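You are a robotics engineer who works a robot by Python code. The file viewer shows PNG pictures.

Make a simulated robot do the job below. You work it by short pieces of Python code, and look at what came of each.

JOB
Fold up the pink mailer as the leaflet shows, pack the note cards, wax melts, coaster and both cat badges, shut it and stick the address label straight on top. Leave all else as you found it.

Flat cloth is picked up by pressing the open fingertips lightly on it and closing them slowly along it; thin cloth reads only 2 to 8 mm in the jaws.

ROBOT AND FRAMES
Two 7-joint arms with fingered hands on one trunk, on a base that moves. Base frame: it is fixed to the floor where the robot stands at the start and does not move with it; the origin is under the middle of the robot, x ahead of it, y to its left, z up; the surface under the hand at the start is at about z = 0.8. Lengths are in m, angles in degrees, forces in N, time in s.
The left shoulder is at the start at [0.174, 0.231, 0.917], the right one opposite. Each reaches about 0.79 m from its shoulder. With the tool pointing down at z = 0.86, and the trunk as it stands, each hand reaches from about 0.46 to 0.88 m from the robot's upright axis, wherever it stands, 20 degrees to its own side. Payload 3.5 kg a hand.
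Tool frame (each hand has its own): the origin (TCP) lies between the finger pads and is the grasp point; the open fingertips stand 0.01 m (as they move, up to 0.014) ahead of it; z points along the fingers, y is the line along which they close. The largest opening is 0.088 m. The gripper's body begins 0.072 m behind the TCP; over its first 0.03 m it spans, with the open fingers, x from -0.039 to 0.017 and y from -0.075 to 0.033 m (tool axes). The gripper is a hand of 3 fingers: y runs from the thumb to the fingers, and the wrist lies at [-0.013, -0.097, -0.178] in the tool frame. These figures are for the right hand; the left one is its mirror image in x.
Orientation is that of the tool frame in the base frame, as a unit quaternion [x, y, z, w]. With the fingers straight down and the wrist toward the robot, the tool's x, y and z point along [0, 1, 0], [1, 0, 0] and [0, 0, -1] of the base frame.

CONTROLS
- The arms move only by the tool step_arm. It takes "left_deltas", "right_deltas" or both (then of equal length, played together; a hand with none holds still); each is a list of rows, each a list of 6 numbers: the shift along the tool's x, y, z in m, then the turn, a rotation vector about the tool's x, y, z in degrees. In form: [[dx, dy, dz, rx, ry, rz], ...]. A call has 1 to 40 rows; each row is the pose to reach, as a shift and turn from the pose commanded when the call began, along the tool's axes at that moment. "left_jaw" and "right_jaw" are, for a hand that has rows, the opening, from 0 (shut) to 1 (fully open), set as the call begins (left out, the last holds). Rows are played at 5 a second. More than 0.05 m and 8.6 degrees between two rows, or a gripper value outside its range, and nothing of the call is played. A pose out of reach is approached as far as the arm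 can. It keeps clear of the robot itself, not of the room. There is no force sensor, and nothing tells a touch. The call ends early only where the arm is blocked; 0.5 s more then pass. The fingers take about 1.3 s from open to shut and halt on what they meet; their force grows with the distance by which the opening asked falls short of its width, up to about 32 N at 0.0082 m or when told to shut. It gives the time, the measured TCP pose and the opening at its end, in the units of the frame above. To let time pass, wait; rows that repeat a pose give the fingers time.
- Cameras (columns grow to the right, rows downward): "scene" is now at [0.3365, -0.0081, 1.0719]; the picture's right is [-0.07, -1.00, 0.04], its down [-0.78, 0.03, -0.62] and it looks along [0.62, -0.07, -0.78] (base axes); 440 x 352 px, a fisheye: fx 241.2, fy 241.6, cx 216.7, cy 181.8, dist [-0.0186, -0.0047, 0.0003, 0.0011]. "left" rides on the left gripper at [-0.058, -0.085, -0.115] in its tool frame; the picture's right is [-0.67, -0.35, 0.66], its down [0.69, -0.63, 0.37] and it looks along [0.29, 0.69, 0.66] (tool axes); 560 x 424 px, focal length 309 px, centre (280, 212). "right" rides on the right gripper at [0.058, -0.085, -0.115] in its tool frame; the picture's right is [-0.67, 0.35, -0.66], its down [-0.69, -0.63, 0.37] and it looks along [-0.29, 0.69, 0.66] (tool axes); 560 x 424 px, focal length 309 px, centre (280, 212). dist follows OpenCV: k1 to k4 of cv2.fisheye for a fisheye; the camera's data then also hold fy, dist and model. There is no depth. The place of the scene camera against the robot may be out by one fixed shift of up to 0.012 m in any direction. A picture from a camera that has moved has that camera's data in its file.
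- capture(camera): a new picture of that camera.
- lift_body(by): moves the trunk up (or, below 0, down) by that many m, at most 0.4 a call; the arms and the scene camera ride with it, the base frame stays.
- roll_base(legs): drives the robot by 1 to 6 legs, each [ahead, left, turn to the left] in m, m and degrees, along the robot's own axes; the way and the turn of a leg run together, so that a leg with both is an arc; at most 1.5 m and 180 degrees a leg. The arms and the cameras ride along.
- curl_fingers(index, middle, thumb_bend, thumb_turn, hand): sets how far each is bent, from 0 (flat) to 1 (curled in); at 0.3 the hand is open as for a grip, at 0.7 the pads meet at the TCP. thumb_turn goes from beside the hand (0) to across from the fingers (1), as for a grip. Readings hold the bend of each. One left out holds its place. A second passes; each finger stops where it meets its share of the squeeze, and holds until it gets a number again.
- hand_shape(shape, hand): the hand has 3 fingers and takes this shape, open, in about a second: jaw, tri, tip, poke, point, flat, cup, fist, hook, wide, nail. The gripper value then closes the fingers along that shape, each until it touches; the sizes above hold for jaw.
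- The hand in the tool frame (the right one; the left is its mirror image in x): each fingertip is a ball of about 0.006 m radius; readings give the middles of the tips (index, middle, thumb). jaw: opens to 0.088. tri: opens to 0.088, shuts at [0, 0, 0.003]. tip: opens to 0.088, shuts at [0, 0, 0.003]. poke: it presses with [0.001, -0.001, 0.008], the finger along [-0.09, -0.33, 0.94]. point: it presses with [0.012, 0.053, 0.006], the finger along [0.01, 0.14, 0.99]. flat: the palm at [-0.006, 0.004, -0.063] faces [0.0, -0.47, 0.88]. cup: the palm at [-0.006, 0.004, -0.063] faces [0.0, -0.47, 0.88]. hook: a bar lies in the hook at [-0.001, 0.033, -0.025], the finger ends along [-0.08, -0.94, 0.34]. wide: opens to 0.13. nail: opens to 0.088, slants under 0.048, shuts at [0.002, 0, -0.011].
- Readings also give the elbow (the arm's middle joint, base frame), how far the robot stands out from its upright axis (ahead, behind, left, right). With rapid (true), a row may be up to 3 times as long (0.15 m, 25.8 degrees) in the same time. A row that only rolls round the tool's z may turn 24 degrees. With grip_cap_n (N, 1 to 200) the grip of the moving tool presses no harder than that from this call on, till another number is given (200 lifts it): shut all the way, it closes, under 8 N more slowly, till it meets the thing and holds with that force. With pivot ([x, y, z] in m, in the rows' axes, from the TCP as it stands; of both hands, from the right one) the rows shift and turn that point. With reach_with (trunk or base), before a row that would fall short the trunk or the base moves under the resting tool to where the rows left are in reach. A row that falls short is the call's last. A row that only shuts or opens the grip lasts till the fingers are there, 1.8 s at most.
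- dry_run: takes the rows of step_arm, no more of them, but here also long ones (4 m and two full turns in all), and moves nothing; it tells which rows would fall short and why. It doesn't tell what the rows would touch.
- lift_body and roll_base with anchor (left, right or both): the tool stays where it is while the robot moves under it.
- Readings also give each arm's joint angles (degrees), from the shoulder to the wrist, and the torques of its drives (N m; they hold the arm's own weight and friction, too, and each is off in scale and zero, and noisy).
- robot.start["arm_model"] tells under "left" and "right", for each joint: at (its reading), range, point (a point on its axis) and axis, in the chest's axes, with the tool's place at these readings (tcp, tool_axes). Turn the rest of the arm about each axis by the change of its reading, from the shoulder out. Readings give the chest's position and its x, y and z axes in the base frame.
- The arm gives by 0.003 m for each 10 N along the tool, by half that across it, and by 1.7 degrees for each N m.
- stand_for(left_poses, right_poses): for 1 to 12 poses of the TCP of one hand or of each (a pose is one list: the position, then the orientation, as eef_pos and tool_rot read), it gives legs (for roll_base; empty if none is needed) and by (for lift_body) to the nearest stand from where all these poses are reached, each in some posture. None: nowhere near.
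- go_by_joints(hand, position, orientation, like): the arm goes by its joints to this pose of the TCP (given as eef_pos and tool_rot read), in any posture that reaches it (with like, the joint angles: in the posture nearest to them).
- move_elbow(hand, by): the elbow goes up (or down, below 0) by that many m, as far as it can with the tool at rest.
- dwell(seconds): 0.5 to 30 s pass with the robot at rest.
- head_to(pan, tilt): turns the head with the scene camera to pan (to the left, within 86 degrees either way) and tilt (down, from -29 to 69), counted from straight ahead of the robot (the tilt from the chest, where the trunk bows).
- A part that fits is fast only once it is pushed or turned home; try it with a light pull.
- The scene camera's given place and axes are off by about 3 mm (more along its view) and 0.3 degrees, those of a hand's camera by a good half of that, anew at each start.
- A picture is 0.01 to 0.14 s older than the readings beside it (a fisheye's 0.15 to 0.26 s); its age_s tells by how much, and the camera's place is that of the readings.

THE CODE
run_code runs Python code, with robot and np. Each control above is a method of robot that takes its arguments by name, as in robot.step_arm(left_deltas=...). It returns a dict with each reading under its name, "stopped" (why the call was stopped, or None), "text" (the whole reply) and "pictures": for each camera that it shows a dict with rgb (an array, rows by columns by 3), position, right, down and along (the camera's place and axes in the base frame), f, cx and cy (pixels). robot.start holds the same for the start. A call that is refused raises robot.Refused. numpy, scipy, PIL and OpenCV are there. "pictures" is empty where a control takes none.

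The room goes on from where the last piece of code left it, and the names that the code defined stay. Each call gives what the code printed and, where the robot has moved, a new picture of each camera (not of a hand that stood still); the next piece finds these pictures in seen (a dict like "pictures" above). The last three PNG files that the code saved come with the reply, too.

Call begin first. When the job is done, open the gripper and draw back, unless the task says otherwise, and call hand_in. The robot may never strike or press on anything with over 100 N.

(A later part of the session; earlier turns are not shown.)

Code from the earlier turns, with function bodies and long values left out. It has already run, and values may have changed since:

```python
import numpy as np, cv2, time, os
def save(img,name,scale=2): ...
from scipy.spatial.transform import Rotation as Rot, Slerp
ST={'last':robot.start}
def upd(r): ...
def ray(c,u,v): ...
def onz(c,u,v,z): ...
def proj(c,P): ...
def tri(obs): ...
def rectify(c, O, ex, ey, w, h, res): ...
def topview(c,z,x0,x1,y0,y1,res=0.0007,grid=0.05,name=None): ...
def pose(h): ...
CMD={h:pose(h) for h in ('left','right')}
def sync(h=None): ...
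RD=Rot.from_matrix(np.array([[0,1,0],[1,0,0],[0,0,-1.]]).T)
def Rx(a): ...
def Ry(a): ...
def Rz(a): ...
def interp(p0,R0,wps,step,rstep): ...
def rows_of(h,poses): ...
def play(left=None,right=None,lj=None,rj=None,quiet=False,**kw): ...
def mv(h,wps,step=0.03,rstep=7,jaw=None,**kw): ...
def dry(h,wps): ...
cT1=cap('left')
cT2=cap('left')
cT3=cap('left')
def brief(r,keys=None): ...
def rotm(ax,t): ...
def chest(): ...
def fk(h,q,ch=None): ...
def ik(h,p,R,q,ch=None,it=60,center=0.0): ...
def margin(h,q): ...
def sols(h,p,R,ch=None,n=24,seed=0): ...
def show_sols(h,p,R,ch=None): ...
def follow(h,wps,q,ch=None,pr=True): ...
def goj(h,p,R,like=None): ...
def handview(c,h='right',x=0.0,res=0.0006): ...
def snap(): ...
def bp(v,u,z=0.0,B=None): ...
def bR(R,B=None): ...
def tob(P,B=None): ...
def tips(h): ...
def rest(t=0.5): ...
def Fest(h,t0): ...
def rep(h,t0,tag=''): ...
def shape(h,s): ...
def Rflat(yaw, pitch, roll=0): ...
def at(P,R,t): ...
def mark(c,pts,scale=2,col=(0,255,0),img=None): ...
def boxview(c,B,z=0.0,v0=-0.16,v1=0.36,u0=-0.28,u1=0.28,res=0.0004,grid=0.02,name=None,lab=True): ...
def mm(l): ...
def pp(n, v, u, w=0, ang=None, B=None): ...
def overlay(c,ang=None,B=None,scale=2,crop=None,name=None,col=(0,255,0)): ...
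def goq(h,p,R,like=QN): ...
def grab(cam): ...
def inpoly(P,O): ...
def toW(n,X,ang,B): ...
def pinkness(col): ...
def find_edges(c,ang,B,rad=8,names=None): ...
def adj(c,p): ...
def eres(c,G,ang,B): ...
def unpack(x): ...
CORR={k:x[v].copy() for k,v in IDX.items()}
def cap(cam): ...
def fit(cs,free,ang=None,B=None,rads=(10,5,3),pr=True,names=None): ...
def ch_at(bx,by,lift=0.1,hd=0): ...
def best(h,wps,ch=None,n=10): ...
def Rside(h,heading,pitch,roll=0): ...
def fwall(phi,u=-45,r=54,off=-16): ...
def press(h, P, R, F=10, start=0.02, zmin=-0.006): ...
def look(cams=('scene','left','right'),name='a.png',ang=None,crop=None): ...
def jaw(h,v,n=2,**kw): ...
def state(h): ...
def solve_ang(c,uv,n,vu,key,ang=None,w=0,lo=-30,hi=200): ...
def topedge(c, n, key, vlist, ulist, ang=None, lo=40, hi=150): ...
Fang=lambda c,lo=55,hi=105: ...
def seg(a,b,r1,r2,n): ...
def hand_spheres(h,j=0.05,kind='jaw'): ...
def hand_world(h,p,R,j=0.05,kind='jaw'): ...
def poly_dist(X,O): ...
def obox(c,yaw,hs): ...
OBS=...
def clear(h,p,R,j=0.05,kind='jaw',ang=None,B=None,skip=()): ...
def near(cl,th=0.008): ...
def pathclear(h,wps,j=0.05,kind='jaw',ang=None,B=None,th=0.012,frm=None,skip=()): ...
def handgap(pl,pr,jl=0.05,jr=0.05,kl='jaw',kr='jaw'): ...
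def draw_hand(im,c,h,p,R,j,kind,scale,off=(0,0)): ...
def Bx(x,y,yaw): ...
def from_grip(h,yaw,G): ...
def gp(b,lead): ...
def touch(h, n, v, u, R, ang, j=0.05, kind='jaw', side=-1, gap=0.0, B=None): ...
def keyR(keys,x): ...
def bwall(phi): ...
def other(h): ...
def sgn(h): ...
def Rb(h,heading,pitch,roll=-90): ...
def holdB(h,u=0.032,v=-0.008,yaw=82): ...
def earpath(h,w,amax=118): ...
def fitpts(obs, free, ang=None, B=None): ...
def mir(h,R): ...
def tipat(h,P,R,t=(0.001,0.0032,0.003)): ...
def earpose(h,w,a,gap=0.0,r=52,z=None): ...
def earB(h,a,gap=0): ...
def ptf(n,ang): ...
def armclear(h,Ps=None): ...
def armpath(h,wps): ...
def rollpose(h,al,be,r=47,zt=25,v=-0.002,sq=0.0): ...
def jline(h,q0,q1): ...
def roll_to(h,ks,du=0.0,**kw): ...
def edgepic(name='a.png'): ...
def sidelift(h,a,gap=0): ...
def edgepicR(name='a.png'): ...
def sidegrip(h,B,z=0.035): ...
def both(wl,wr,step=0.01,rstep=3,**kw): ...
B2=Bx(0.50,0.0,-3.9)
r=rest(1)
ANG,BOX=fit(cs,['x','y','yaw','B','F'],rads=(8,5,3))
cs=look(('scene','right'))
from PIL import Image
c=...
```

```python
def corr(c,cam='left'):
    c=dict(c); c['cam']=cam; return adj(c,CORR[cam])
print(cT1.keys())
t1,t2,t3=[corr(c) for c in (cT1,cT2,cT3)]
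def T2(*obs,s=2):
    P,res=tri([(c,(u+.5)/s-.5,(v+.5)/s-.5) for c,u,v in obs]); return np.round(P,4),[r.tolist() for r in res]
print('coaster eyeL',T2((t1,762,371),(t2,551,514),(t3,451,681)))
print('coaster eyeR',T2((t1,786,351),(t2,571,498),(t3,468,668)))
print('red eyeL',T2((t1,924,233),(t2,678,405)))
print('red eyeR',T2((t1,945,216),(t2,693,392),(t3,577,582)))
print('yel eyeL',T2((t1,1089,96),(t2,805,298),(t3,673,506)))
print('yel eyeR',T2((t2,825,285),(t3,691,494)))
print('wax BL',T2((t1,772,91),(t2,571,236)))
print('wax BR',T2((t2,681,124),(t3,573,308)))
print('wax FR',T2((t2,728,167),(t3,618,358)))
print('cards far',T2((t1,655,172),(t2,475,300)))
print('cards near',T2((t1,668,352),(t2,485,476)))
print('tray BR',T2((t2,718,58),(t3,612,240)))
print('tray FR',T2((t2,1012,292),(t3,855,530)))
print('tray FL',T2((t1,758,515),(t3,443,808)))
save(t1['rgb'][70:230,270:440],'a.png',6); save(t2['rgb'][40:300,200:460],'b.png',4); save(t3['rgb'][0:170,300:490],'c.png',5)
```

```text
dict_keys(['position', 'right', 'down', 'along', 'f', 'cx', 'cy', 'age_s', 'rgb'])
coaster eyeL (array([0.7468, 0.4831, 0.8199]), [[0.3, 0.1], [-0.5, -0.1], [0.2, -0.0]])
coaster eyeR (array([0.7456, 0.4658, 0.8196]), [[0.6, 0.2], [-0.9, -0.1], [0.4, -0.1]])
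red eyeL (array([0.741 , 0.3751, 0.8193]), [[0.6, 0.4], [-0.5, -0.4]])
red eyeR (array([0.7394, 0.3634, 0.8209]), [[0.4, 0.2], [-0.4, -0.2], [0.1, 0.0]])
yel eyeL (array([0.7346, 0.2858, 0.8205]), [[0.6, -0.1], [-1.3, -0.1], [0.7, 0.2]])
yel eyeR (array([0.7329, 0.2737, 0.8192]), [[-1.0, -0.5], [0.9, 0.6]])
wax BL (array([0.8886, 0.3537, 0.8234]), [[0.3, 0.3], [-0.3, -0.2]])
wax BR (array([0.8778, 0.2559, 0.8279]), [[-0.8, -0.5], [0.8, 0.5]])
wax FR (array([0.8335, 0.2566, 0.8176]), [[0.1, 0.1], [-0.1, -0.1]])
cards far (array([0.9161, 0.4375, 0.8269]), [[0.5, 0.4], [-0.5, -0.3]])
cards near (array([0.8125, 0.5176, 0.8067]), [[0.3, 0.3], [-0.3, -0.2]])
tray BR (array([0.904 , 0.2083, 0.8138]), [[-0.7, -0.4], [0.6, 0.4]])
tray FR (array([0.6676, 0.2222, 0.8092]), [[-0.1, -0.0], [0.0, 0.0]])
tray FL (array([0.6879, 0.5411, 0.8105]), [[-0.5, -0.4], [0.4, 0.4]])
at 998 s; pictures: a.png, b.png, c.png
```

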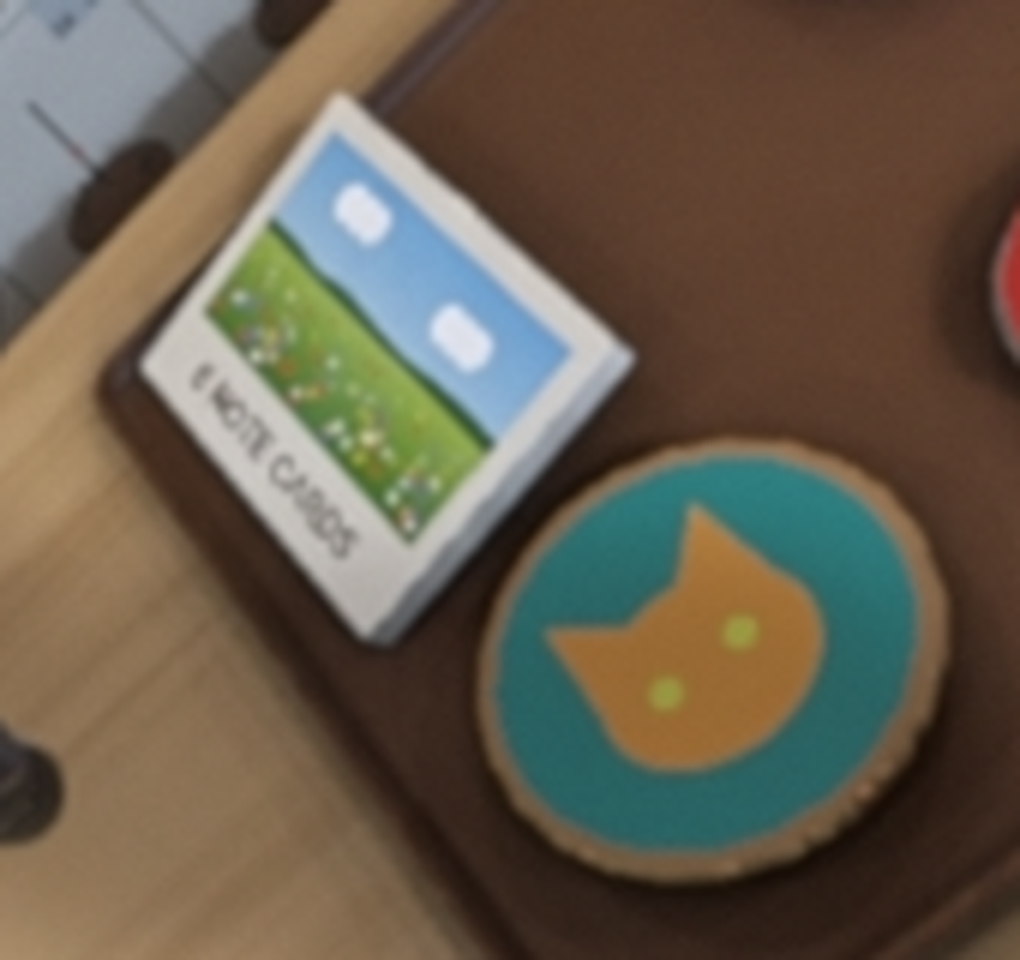

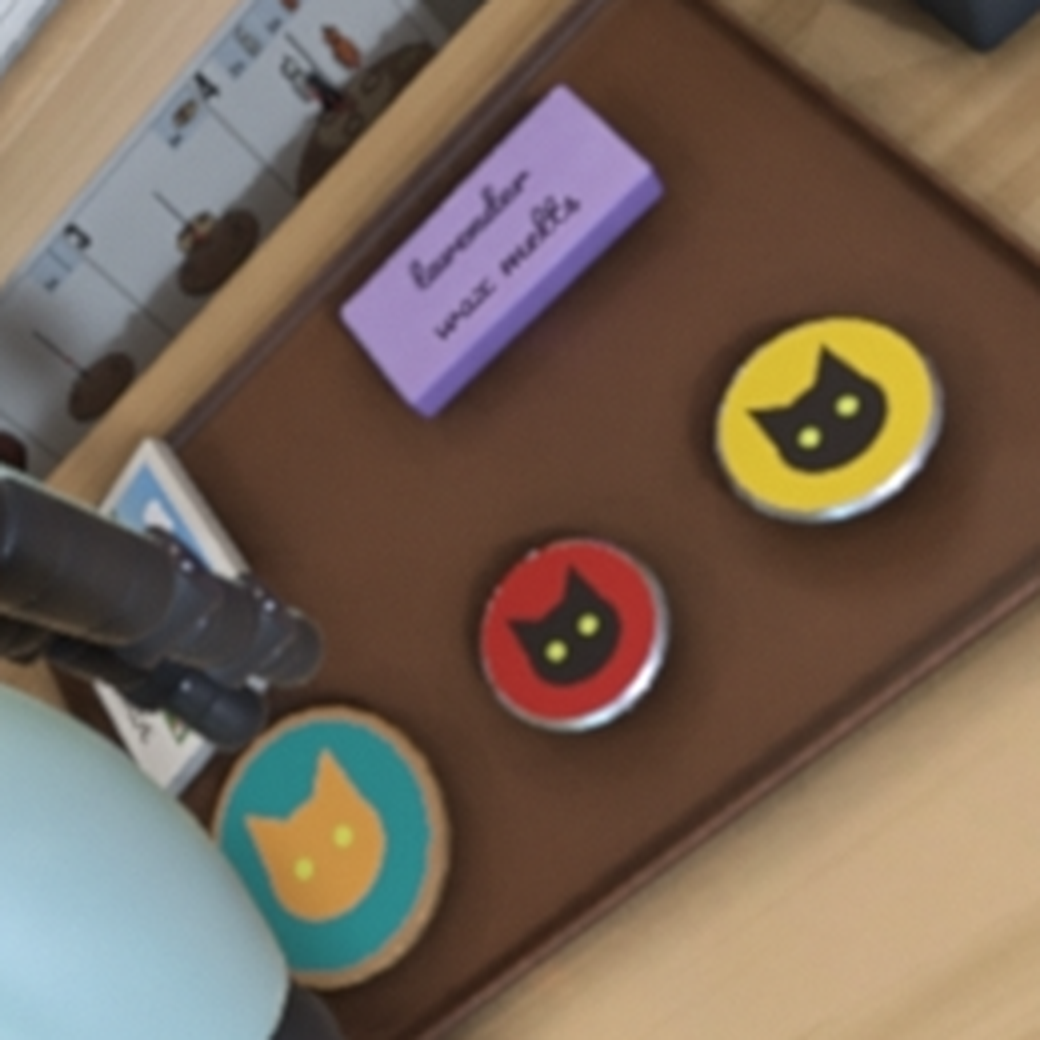

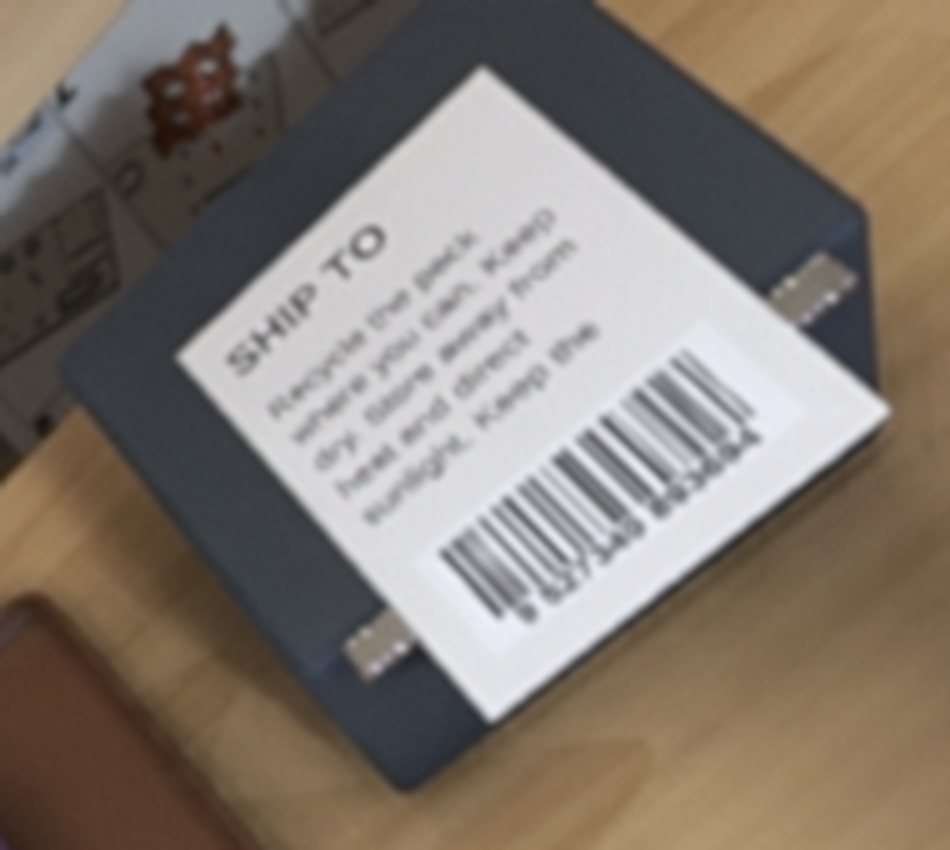

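```python
a=topview(t1,0.820,0.65,0.96,0.18,0.58,res=0.0004,grid=0.02)
b=topview(t2,0.820,0.65,0.96,0.18,0.58,res=0.0004,grid=0.02)
Image.fromarray(a).save('a.png');Image.fromarray(b).save('b.png')
```

```text
at 998 s; pictures: a.png, b.png
```

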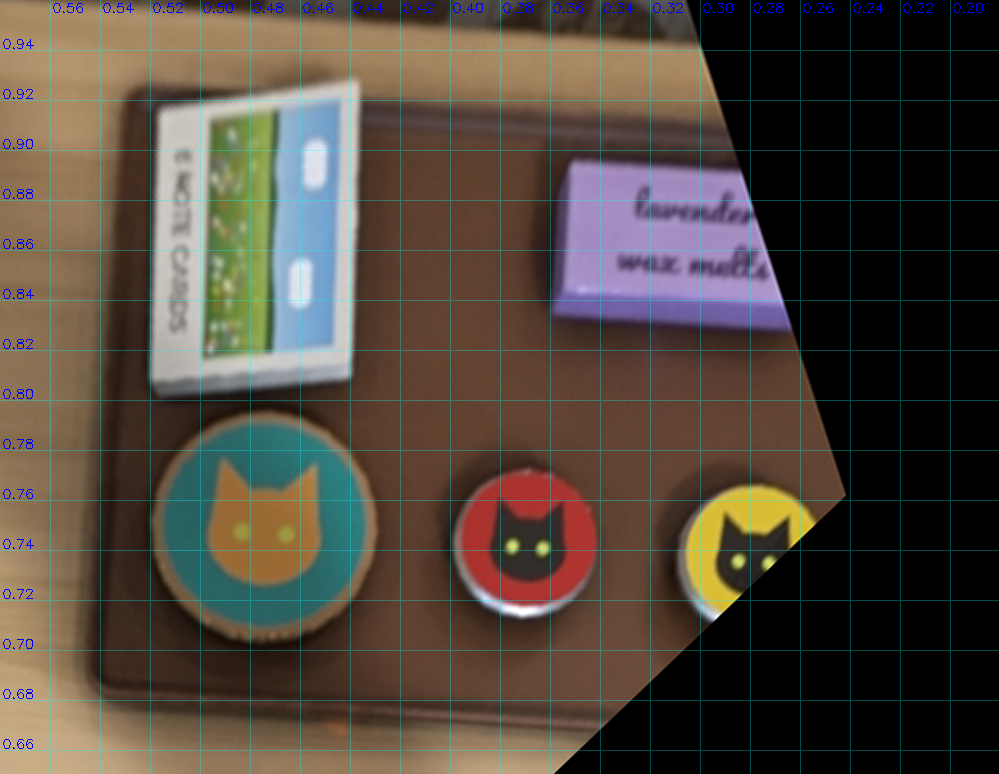

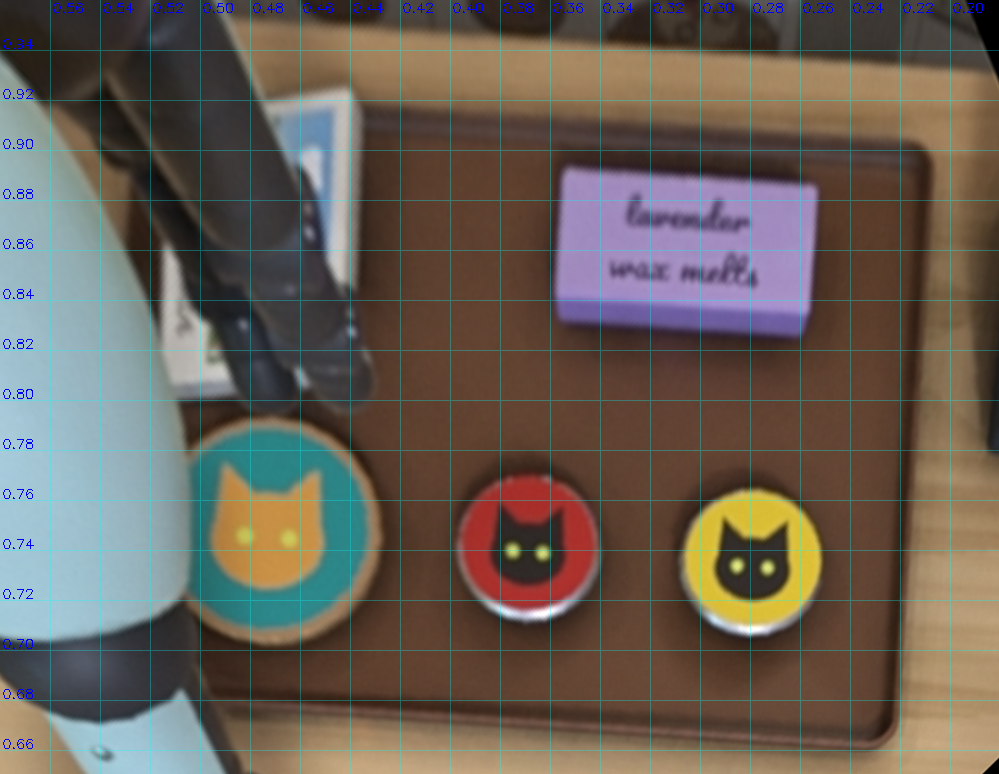

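```python
b0=np.array([-0.1276,0.0401,0])
for rel,yaw in [((0.28,-0.38,1.0),60),((0.30,-0.40,1.0),60),((0.30,-0.35,0.98),70),((0.27,-0.42,0.95),45),((0.33,-0.42,1.0),60)]:
    wp=(b0+np.array(rel),Rz(yaw)*RD)
    print(rel,yaw); armpath('right',[wp]); print(dry('right',wp)[:200])
print()
def tiltR(yaw,tilt): # lean so that the wrist comes toward the robot (-x)
    return Ry(-tilt)*Rz(yaw)*RD
for bx,by,lift in [(0.12,0.25,0.1),(0.12,0.25,0.0),(0.08,0.12,0.1),(0.08,0.12,0.0),(0.11,0.18,0.05)]:
    ch=ch_at(bx,by,lift,-4); print('base',bx,by,lift)
    for nm,p,R in [('cards25',(0.865,0.48,0.815),tiltR(-94,25)),('cards40',(0.865,0.48,0.815),tiltR(-94,40)),('wax',(0.86,0.305,0.815),tiltR(-4,0)),('coaster',(0.75,0.475,0.815),tiltR(-45,0)),('yel',(0.735,0.28,0.815),tiltR(-30,0)),('box-94',(0.5,0.03,0.815),tiltR(-94,20)),('box-4',(0.5,0.0,0.815),tiltR(-4,0)),('box-45',(0.5,0.0,0.815),tiltR(-45,0))]:
        s=sols('left',p,R,ch,n=10); print('  ',nm,[(np.round(q).astype(int).tolist(),round(m)) for q,m,e in s[:3]])
```

```text
(0.28, -0.38, 1.0) 60
right forearm ('feederlid', 278) margin 1 err 0.001 [130. 146. -87. 130. -77. 105. 105.]
every row is in reach
right fingertips at the last pose, as now bent (base frame): [[0.159, -0.319, 0.996], [0.172, -0.326, 0.997], [0.14, -0.362, 0.998]]
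(0.3, -0.4, 1.0) 60
right forearm ('feederlid', 278) margin 4 err 0.000 [123. 143. -86. 124. -74. 101. 101.]
every row is in reach
right fingertips at the last pose, as now bent (base frame): [[0.179, -0.339, 0.996], [0.192, -0.346, 0.997], [0.16, -0.382, 0.998]]
(0.3, -0.35, 0.98) 70
right forearm ('feederlid', 278) margin 7 err 0.000 [116. 140. -84. 132. -66.  92. 100.]
every row is in reach
right fingertips at the last pose, as now bent (base frame): [[0.175, -0.288, 0.976], [0.189, -0.293, 0.977], [0.163, -0.334, 0.978]]
(0.27, -0.42, 0.95) 45
right forearm ('feederlid', 278) margin 1 err 0.055 [115. 146. -90. 132. -73.  87. 107.]
every row is in reach
right fingertips at the last pose, as now bent (base frame): [[0.154, -0.362, 0.946], [0.165, -0.372, 0.947], [0.125, -0.398, 0.948]]
(0.33, -0.42, 1.0) 60
right forearm ('feederlid', 278) margin 9 err 0.000 [112. 138. -82. 117. -69.  96.  97.]
every row is in reach
right fingertips at the last pose, as now bent (base frame): [[0.209, -0.359, 0.996], [0.222, -0.366, 0.997], [0.19, -0.402, 0.998]]

base 0.12 0.25 0.1
   cards25 [([90, 55, -77, 45, -66, 68, 58], 43), ([74, 36, -2, 44, 97, -101, -67], 42), ([94, 12, 86, 45, 16, -118, -90], 35)]
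   cards40 [([87, 65, -78, 65, -57, 42, 61], 63), ([61, 38, -3, 64, 94, -86, -74], 61), ([66, 53, -31, 64, -105, 66, 65], 59)]
   wax [([95, 37, -72, 62, 77, -72, 73], 60), ([112, 37, -107, 62, -113, 52, -133], 39), ([75, 13, -11, 61, 40, -96, 53], 36)]
   coaster [([54, 59, -22, 92, 98, -83, 12], 52), ([54, 58, -21, 92, -130, 84, 144], 28), ([117, 75, -122, 93, -59, 26, 148], 24)]
   yel [([68, 37, -38, 98, 72, -95, 59], 46), ([97, 53, -81, 99, 78, -62, 69], 45), ([117, 52, -109, 98, -124, 42, -127], 38)]
   box-94 [([89, 11, -68, 104, 70, -84, 36], 34), ([136, 12, -109, 104, -135, 32, -131], 29), ([165, -6, -133, 103, 145, 18, -14], 5)]
   box-4 [([133, -5, -98, 82, 104, -90, 147], 18), ([138, -6, -102, 82, -122, 84, -83], 17), ([89, -13, -63, 82, 146, 145, -146], 10)]
   box-45 [([100, 5, -75, 95, 73, -93, 100], 28), ([136, 5, -105, 95, -126, 52, -97], 28)]
base 0.12 0.25 0.0
   cards25 [([109, 75, -72, 69, -76, 75, 75], 61), ([88, 62, -25, 68, -116, 100, 72], 48), ([85, 55, -11, 68, 119, -111, -41], 45)]
   cards40 [([104, 83, -70, 84, -73, 53, 79], 60), ([75, 59, -10, 83, 110, -91, -52], 54), ([132, 5, 110, 84, -5, -128, -113], 28)]
   wax [([117, 52, -70, 80, 92, -91, 84], 53), ([137, 53, -104, 80, -115, 68, -136], 33), ([94, -2, 21, 79, 27, -129, 47], 21)]
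   coaster [([72, 78, -19, 104, 117, -92, 27], 40), ([69, 69, -8, 104, -131, 105, 146], 26), ([-37, 128, 66, 96, 134, -53, 2], 19)]
   yel [([116, 64, -70, 111, 97, -82, 75], 33), ([139, 66, -100, 111, -115, 61, -140], 31)]
   box-94 [([125, 19, -67, 111, 91, -87, 52], 33), ([155, 25, -93, 111, -113, 48, -154], 15)]
   box-4 [([152, 3, -83, 88, -130, 110, -99], 18), ([126, -6, -60, 87, 161, 163, -147], 1)]
   box-45 [([131, 11, -69, 101, 97, -102, 110], 34), ([146, 15, -83, 101, -127, 81, -118], 24), ([94, -18, -38, 99, 89, -163, 114], 1)]
base 0.08 0.12 0.1
   cards25 []
   cards40 []
   wax [([90, 46, -65, 53, 82, -65, 49], 51), ([77, 14, 18, 52, 27, -90, 25], 37), ([87, 0, 57, 53, -6, -84, 4], 23)]
   coaster [([55, 54, -4, 66, 103, -97, -11], 61), ([88, 79, -84, 67, -63, 55, 116], 56), ([72, 76, -57, 67, -84, 64, 120], 52)]
   yel [([60, 48, -26, 92, 80, -88, 38], 52), ([86, 67, -72, 93, 88, -55, 41], 51), ([116, 65, -117, 93, -100, 29, -155], 17)]
   box-94 [([65, 25, -48, 122, 77, -100, 22], 22), ([126, 39, -110, 123, -145, 35, -142], 19), ([75, 33, -58, 123, -155, 86, 156], 9)]
   box-4 [([139, 15, -111, 111, -129, 75, -69], 31), ([85, 13, -65, 111, 151, 150, -146], 13), ([44, -21, -38, 109, 32, -152, 99], 2)]
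   box-45 [([85, 27, -66, 118, 73, -100, 93], 26), ([130, 29, -109, 118, -142, 53, -95], 22), ([169, -4, -145, 116, 155, 23, 24], 1)]
base 0.08 0.12 0.0
   cards25 []
   cards40 [([103, 79, -69, 51, -65, 75, 44], 49), ([85, 67, -20, 50, -108, 93, 45], 48), ([84, 56, 6, 50, 110, -109, -73], 48)]
   wax [([110, 63, -65, 74, 94, -83, 62], 60), ([109, -3, 62, 74, -6, -109, 5], 20), ([135, 64, -109, 74, -103, 59, -154], 18)]
   coaster [([105, 96, -74, 82, -77, 71, 125], 47), ([84, 93, -45, 81, -89, 79, 126], 46), ([66, 73, -2, 80, 122, -108, 8], 42)]
   yel [([88, 72, -37, 105, 102, -91, 53], 39), ([108, 81, -66, 106, 104, -73, 49], 38), ([79, 58, -17, 105, -152, 112, 163], 9)]
   box-94 [([111, 41, -56, 131, 98, -92, 45], 13), ([156, 50, -103, 132, -113, 39, -157], 12)]
   box-4 [([149, 28, -87, 118, -130, 106, -92], 21)]
   box-45 [([129, 38, -72, 125, 98, -94, 108], 19), ([143, 41, -85, 125, -128, 77, -118], 19)]
base 0.11 0.18 0.05
   cards25 [([99, 66, -75, 46, -69, 80, 52], 44), ([81, 48, -2, 45, 109, -112, -63], 43), ([111, 23, 104, 46, -3, -126, -95], 38)]
   cards40 [([92, 77, -72, 66, -59, 55, 55], 64), ([79, 72, -46, 65, -82, 65, 59], 63), ([68, 50, 1, 65, 106, -96, -71], 58)]
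   wax [([103, 55, -71, 76, 86, -77, 72], 67), ([80, 11, 12, 75, 37, -115, 44], 34), ([124, 55, -108, 76, -112, 55, -138], 34)]
   coaster [([56, 68, -9, 91, 112, -94, 10], 52), ([58, 74, -16, 91, -116, 86, 137], 35), ([109, 92, -95, 93, -73, 50, 140], 32)]
   yel [([79, 59, -41, 107, 88, -91, 61], 37), ([104, 71, -76, 108, 89, -65, 61], 36), ([129, 70, -110, 108, -114, 45, -142], 30)]
   box-94 [([102, 27, -65, 122, 82, -88, 47], 22), ([146, 31, -106, 123, -132, 38, -138], 21), ([55, -22, -29, 120, 79, -159, 31], 1)]
   box-4 [([146, 12, -95, 105, -127, 94, -82], 24), ([108, 5, -66, 105, 158, 160, -142], 4)]
   box-45 [([107, 19, -68, 115, 86, -107, 109], 29), ([142, 24, -97, 115, -130, 64, -102], 28)]
at 998 s; pictures: scene
```

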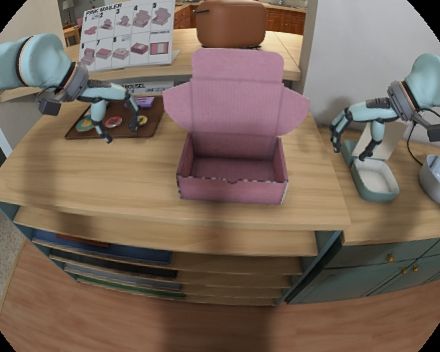

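```python
wr=[(b0+np.array((0.36,-0.42,1.02)),Rz(60)*RD)]
wl=[(b0+np.array((0.45,0.33,1.04)),Rz(-50)*RD)]
pathclear('right',wr,j=0.4,th=0.05); pathclear('left',wl,j=0.4,th=0.05); armpath('left',wl); armpath('right',wr)
r=both(wl,wr,step=0.025,rstep=6)
q0=np.array(ST['last']['left_joint angles']); print(q0)
pT=b0+np.array((0.48,0.30,1.02)); RT=Rz(-45)*RD
show_sols('left',pT,RT)
q1,e,_=ik('left',pT,RT,np.array([75,60,-40,95,90,-85,40.]),center=0.05); print(q1,e); jline('left',q0,q1)
```

```text
right n=26 
left n=23 
left forearm ('table', 301) margin 19 err 0.000 [121. 112. -81. 112. -77.  84. 134.]
right forearm ('feederlid', 278) margin 16 err 0.000 [106. 131. -75. 111. -67.  96.  98.]
left at [0.3212 0.371  1.0399] err mm [-1.2  0.9 -0.1] deg 0.2 open 0.0352
right at [ 0.2314 -0.3791  1.0185] err mm [-1.   0.8 -1.5] deg 0.2 open 0.0344
[ 154.3  113.2 -113.9  112.3  -80.6   85.5  133.9]
left [  56.   79.    4.  110. -118.  114.  142.] margin 30 elbow [0.12 0.55 1.01]
left [  56.   87.   -3.  110.  137. -102.   29.] margin 27 elbow [0.09 0.56 1.04]
left [105. 106. -67. 113. -81.  76. 147.] margin 25 elbow [0.05 0.55 1.13]
left [ 148.    2.  114.  113.  -43. -130.  -73.] margin 22 elbow [0.21 0.14 1.21]
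left [ 16. 129.   8. 107. -51.  59. 136.] margin 18 elbow [0.02 0.51 1.21]
[ 55.8524  88.4534  -3.7263 110.4769 137.1474 -99.7525  27.6435] 1.3442081485511692e-05
tip range [0.32 0.24 1.02] [0.49 0.37 1.27]
at 1000 s; pictures: scene, right, left
```

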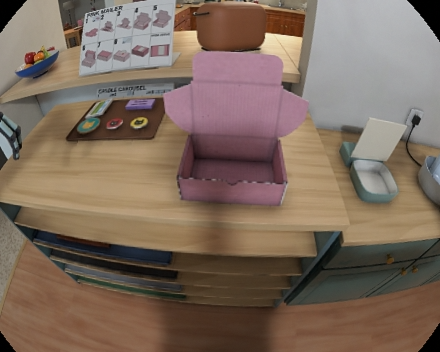

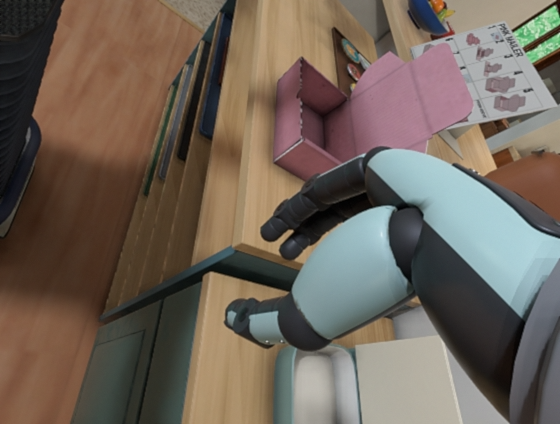

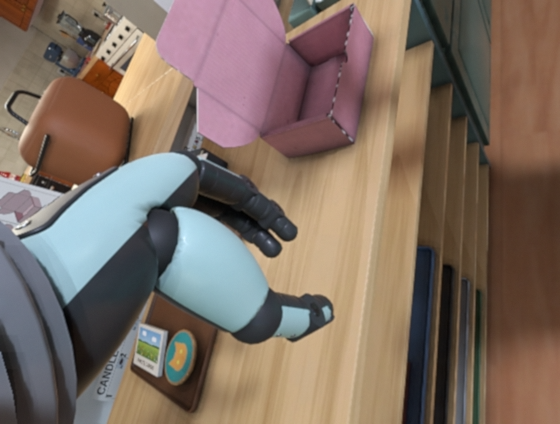

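```python
goj('left',pT,RT,q1)
def base_to(x,y,hd,**kw):
    bx,by,bh=ST['last']['robot x, y, heading']; d=Rz(-bh).apply([x-bx,y-by,0]); legs=[]
    if np.hypot(*d[:2])>0.002: legs.append([float(d[0]),float(d[1]),0.0])
    if abs(hd-bh)>0.5: legs.append([0.0,0.0,float(hd-bh)])
    if legs: upd(robot.roll_base(legs=legs,**kw))
    r=rest(); sync(); print('base',r['robot x, y, heading'],'L',r['left_eef_pos'],'R',r['right_eef_pos'],'stands',r['stands out'])
base_to(0.0,0.25,-4)
base_to(0.11,0.25,-4)
upd(robot.head_to(pan=5,tilt=25)); rest(); cS=cap('scene'); save(cS['rgb'],'s.png',3)
```

```text
left [0.3524, 0.3374, 1.0201] [56.9, 92.7, -4.8, 111.1, 139.6, -96.8, 26.1] None
base [-0.0057, 0.2525, -3.2] L [0.4941, 0.5269, 1.02] R [0.3321, -0.1847, 1.0192] stands [0.532, 0.239, 0.588, 0.59]
base [0.1125, 0.2538, -4.2] L [0.6136, 0.5175, 1.0203] R [0.4425, -0.1914, 1.0187] stands [0.532, 0.254, 0.588, 0.59]
at 1011 s; pictures: scene, right, left, s.png
```

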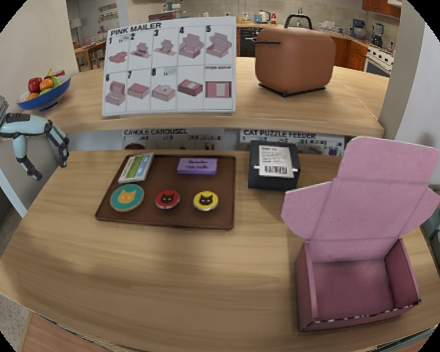

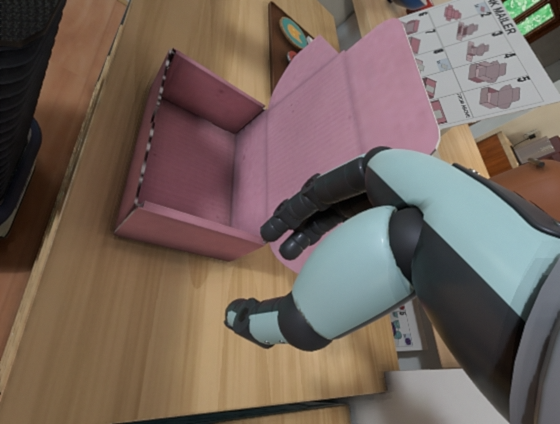

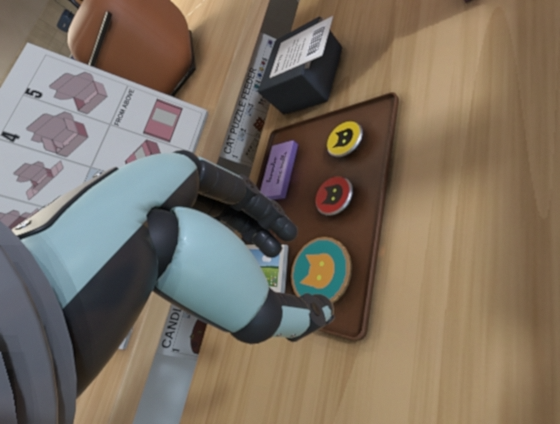

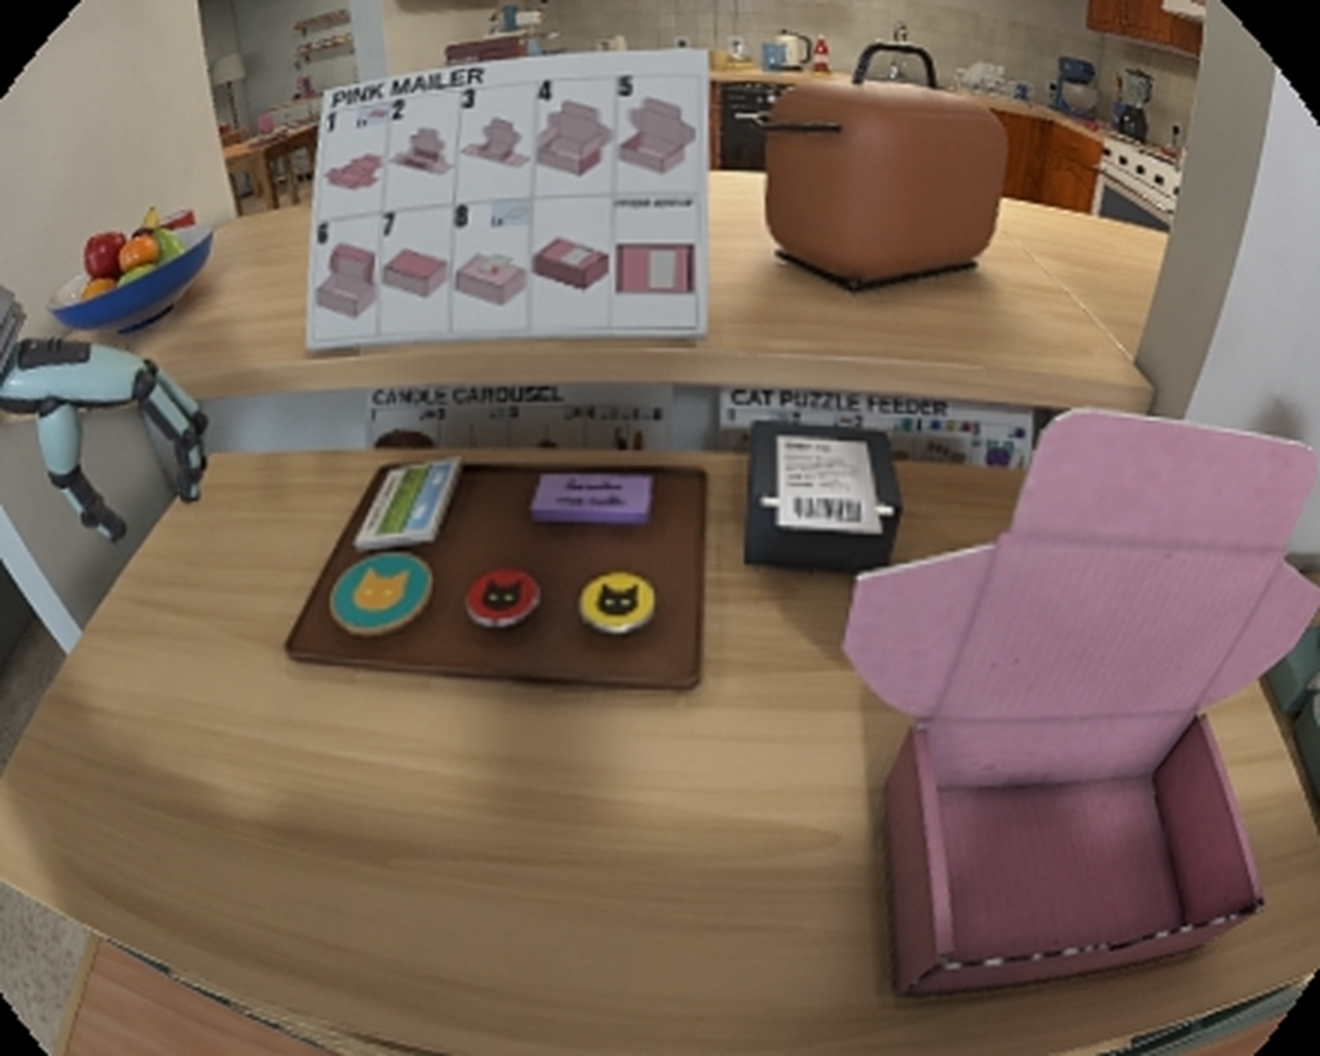

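```python
OBS['leaflet']=(np.array([1.03,0.41,1.05]),OBS['table'][1],np.array([0.05,0.22,0.15]))
OBS['printer']=(np.array([0.83,0.118,0.842]),OBS['table'][1],np.array([0.085,0.06,0.048]))
def camof(h,p,R):
    s=1 if h=='right' else -1
    return dict(position=np.array(p)+R.apply([0.058*s,-0.085,-0.115]),right=R.apply([-0.67,0.35*s,-0.66*s]),down=R.apply([-0.69*s,-0.63,0.37]),along=R.apply([-0.29*s,0.69,0.66]),f=309,cx=280,cy=212)
def lookpose(h,P,R,uv=(380,150),d=0.25):
    c=camof(h,[0,0,0],R); return np.array(P)-ray(c,*uv)*d-c['position'],R
cards=np.array([0.865,0.48,0.82])
L=[lookpose('left',(0.80,0.48,0.82),Ry(-15)*Rz(-30)*RD,(370,150),0.28),
   lookpose('left',(0.80,0.46,0.82),Rz(-10)*Ry(-45)*RD,(420,260),0.30),
   lookpose('left',(0.82,0.46,0.82),Rz(25)*Ry(-35)*RD,(410,230),0.30)]
for p,R in L: print(np.round(p,3),np.round(camof('left',p,R)['position'],3),near(clear('left',p,R,0.4),0.06))
pathclear('left',L,j=0.4,th=0.05); armpath('left',L); print(dry('left',L))
```

```text
[0.723 0.592 0.894] [0.594 0.585 0.978] indextip/tray:56
[0.672 0.516 0.91 ] [0.522 0.483 0.932] thumbtip/tray:55
[0.682 0.445 0.911] [0.584 0.335 0.957] thumbtip/tray:55
left n=39 thumbtip/tray:46@23
left forearm ('table', -50) margin 4 err 0.000 [  44.    8.   -9.  132.    3. -121.   67.]
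every row is in reach
left fingertips at the last pose, as now bent (base frame): [[0.705, 0.45, 0.923], [0.698, 0.462, 0.922], [0.666, 0.438, 0.896]]
at 1011 s; pictures: scene
```

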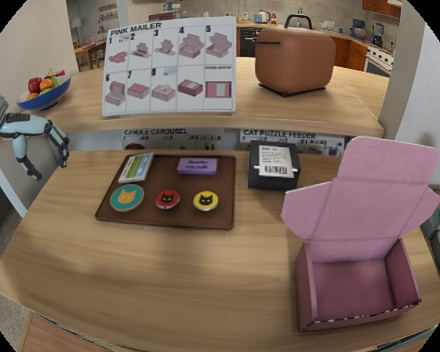

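```python
def elbows(h,wps):
    Q,mg,me=follow(h,[CMD[h]]+list(wps),ST['last'][h+'_joint angles'],pr=False)
    E=np.array([fk(h,q)[2][3] for q in Q]); print(h,'elbow zmin %.3f end'%E[:,2].min(),np.round(E[-1],2),'margin %.0f err %.3f'%(mg,me),np.round(Q[-1]),min((armclear(h,fk(h,q)[2]) for q in Q),key=lambda t:t[1]))
print(ST['last']['left_elbow'],ST['last']['left_joint angles'])
L=[lookpose('left',(0.83,0.48,0.82),Ry(-10)*Rz(-30)*RD,(380,150),0.27),
   lookpose('left',(0.83,0.46,0.82),Rz(10)*Ry(-10)*RD,(390,150),0.28),
   lookpose('left',(0.83,0.47,0.82),Ry(-10)*Rz(-80)*RD,(380,130),0.28)]
for w in L:
    print(np.round(w[0],3),np.round(camof('left',*w)['position'],3),near(clear('left',*w,0.4),0.06)); elbows('left',[w])
```

```text
[0.3622, 0.7587, 1.0614] [56.9, 92.7, -4.8, 111.2, 139.2, -96.7, 26.2]
[0.772 0.591 0.899] [0.651 0.583 0.994] 
left elbow zmin 0.950 end [0.41 0.72 0.95] margin 26 err 0.000 [ 52.  70.  -8.  90.  98. -81.  14.] ('table', 102)
[0.707 0.52  0.9  ] [0.615 0.445 0.999] thumbtip/tray:51 indextip/tray:59 middletip/tray:59
left elbow zmin 1.010 end [0.41 0.74 1.01] margin 22 err 0.000 [ 62.  81. -33. 121.  79. -98.  98.] ('table', 161)
[0.881 0.591 0.916] [0.79  0.665 1.017] 
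left elbow zmin 0.993 end [0.53 0.57 1.08] margin 1 err 0.040 [ 104.   47.   -3.    3.   94. -111.  -64.] ('table', 142)
at 1011 s; pictures: none, as the robot has not moved
```

```python
mv('left',[L[0]]); r=rest(); print(r['left_elbow'],r['left_joint angles']); cA=cap('left')
mv('left',[(L[0][0]+[0,0,0.02],L[0][1]),L[1]]); r=rest(); print(r['left_elbow'],r['left_joint angles']); cB=cap('left')
save(cA['rgb'],'a.png',3); save(cB['rgb'],'b.png',3)
```

```text
left at [0.7728 0.5921 0.8991] err mm [0.6 1.1 0.6] deg 0.2 open 0.0353
[0.4069, 0.7308, 0.9563] [51.3, 72.1, -9.0, 90.8, 99.1, -79.2, 14.3]
left at [0.7079 0.5202 0.9004] err mm [ 0.7  0.  -0. ] deg 0.2 open 0.0353
[0.4102, 0.7328, 0.9823] [56.8, 76.5, -23.5, 121.8, 79.6, -104.1, 97.1]
at 1016 s; pictures: scene, left, a.png, b.png
```

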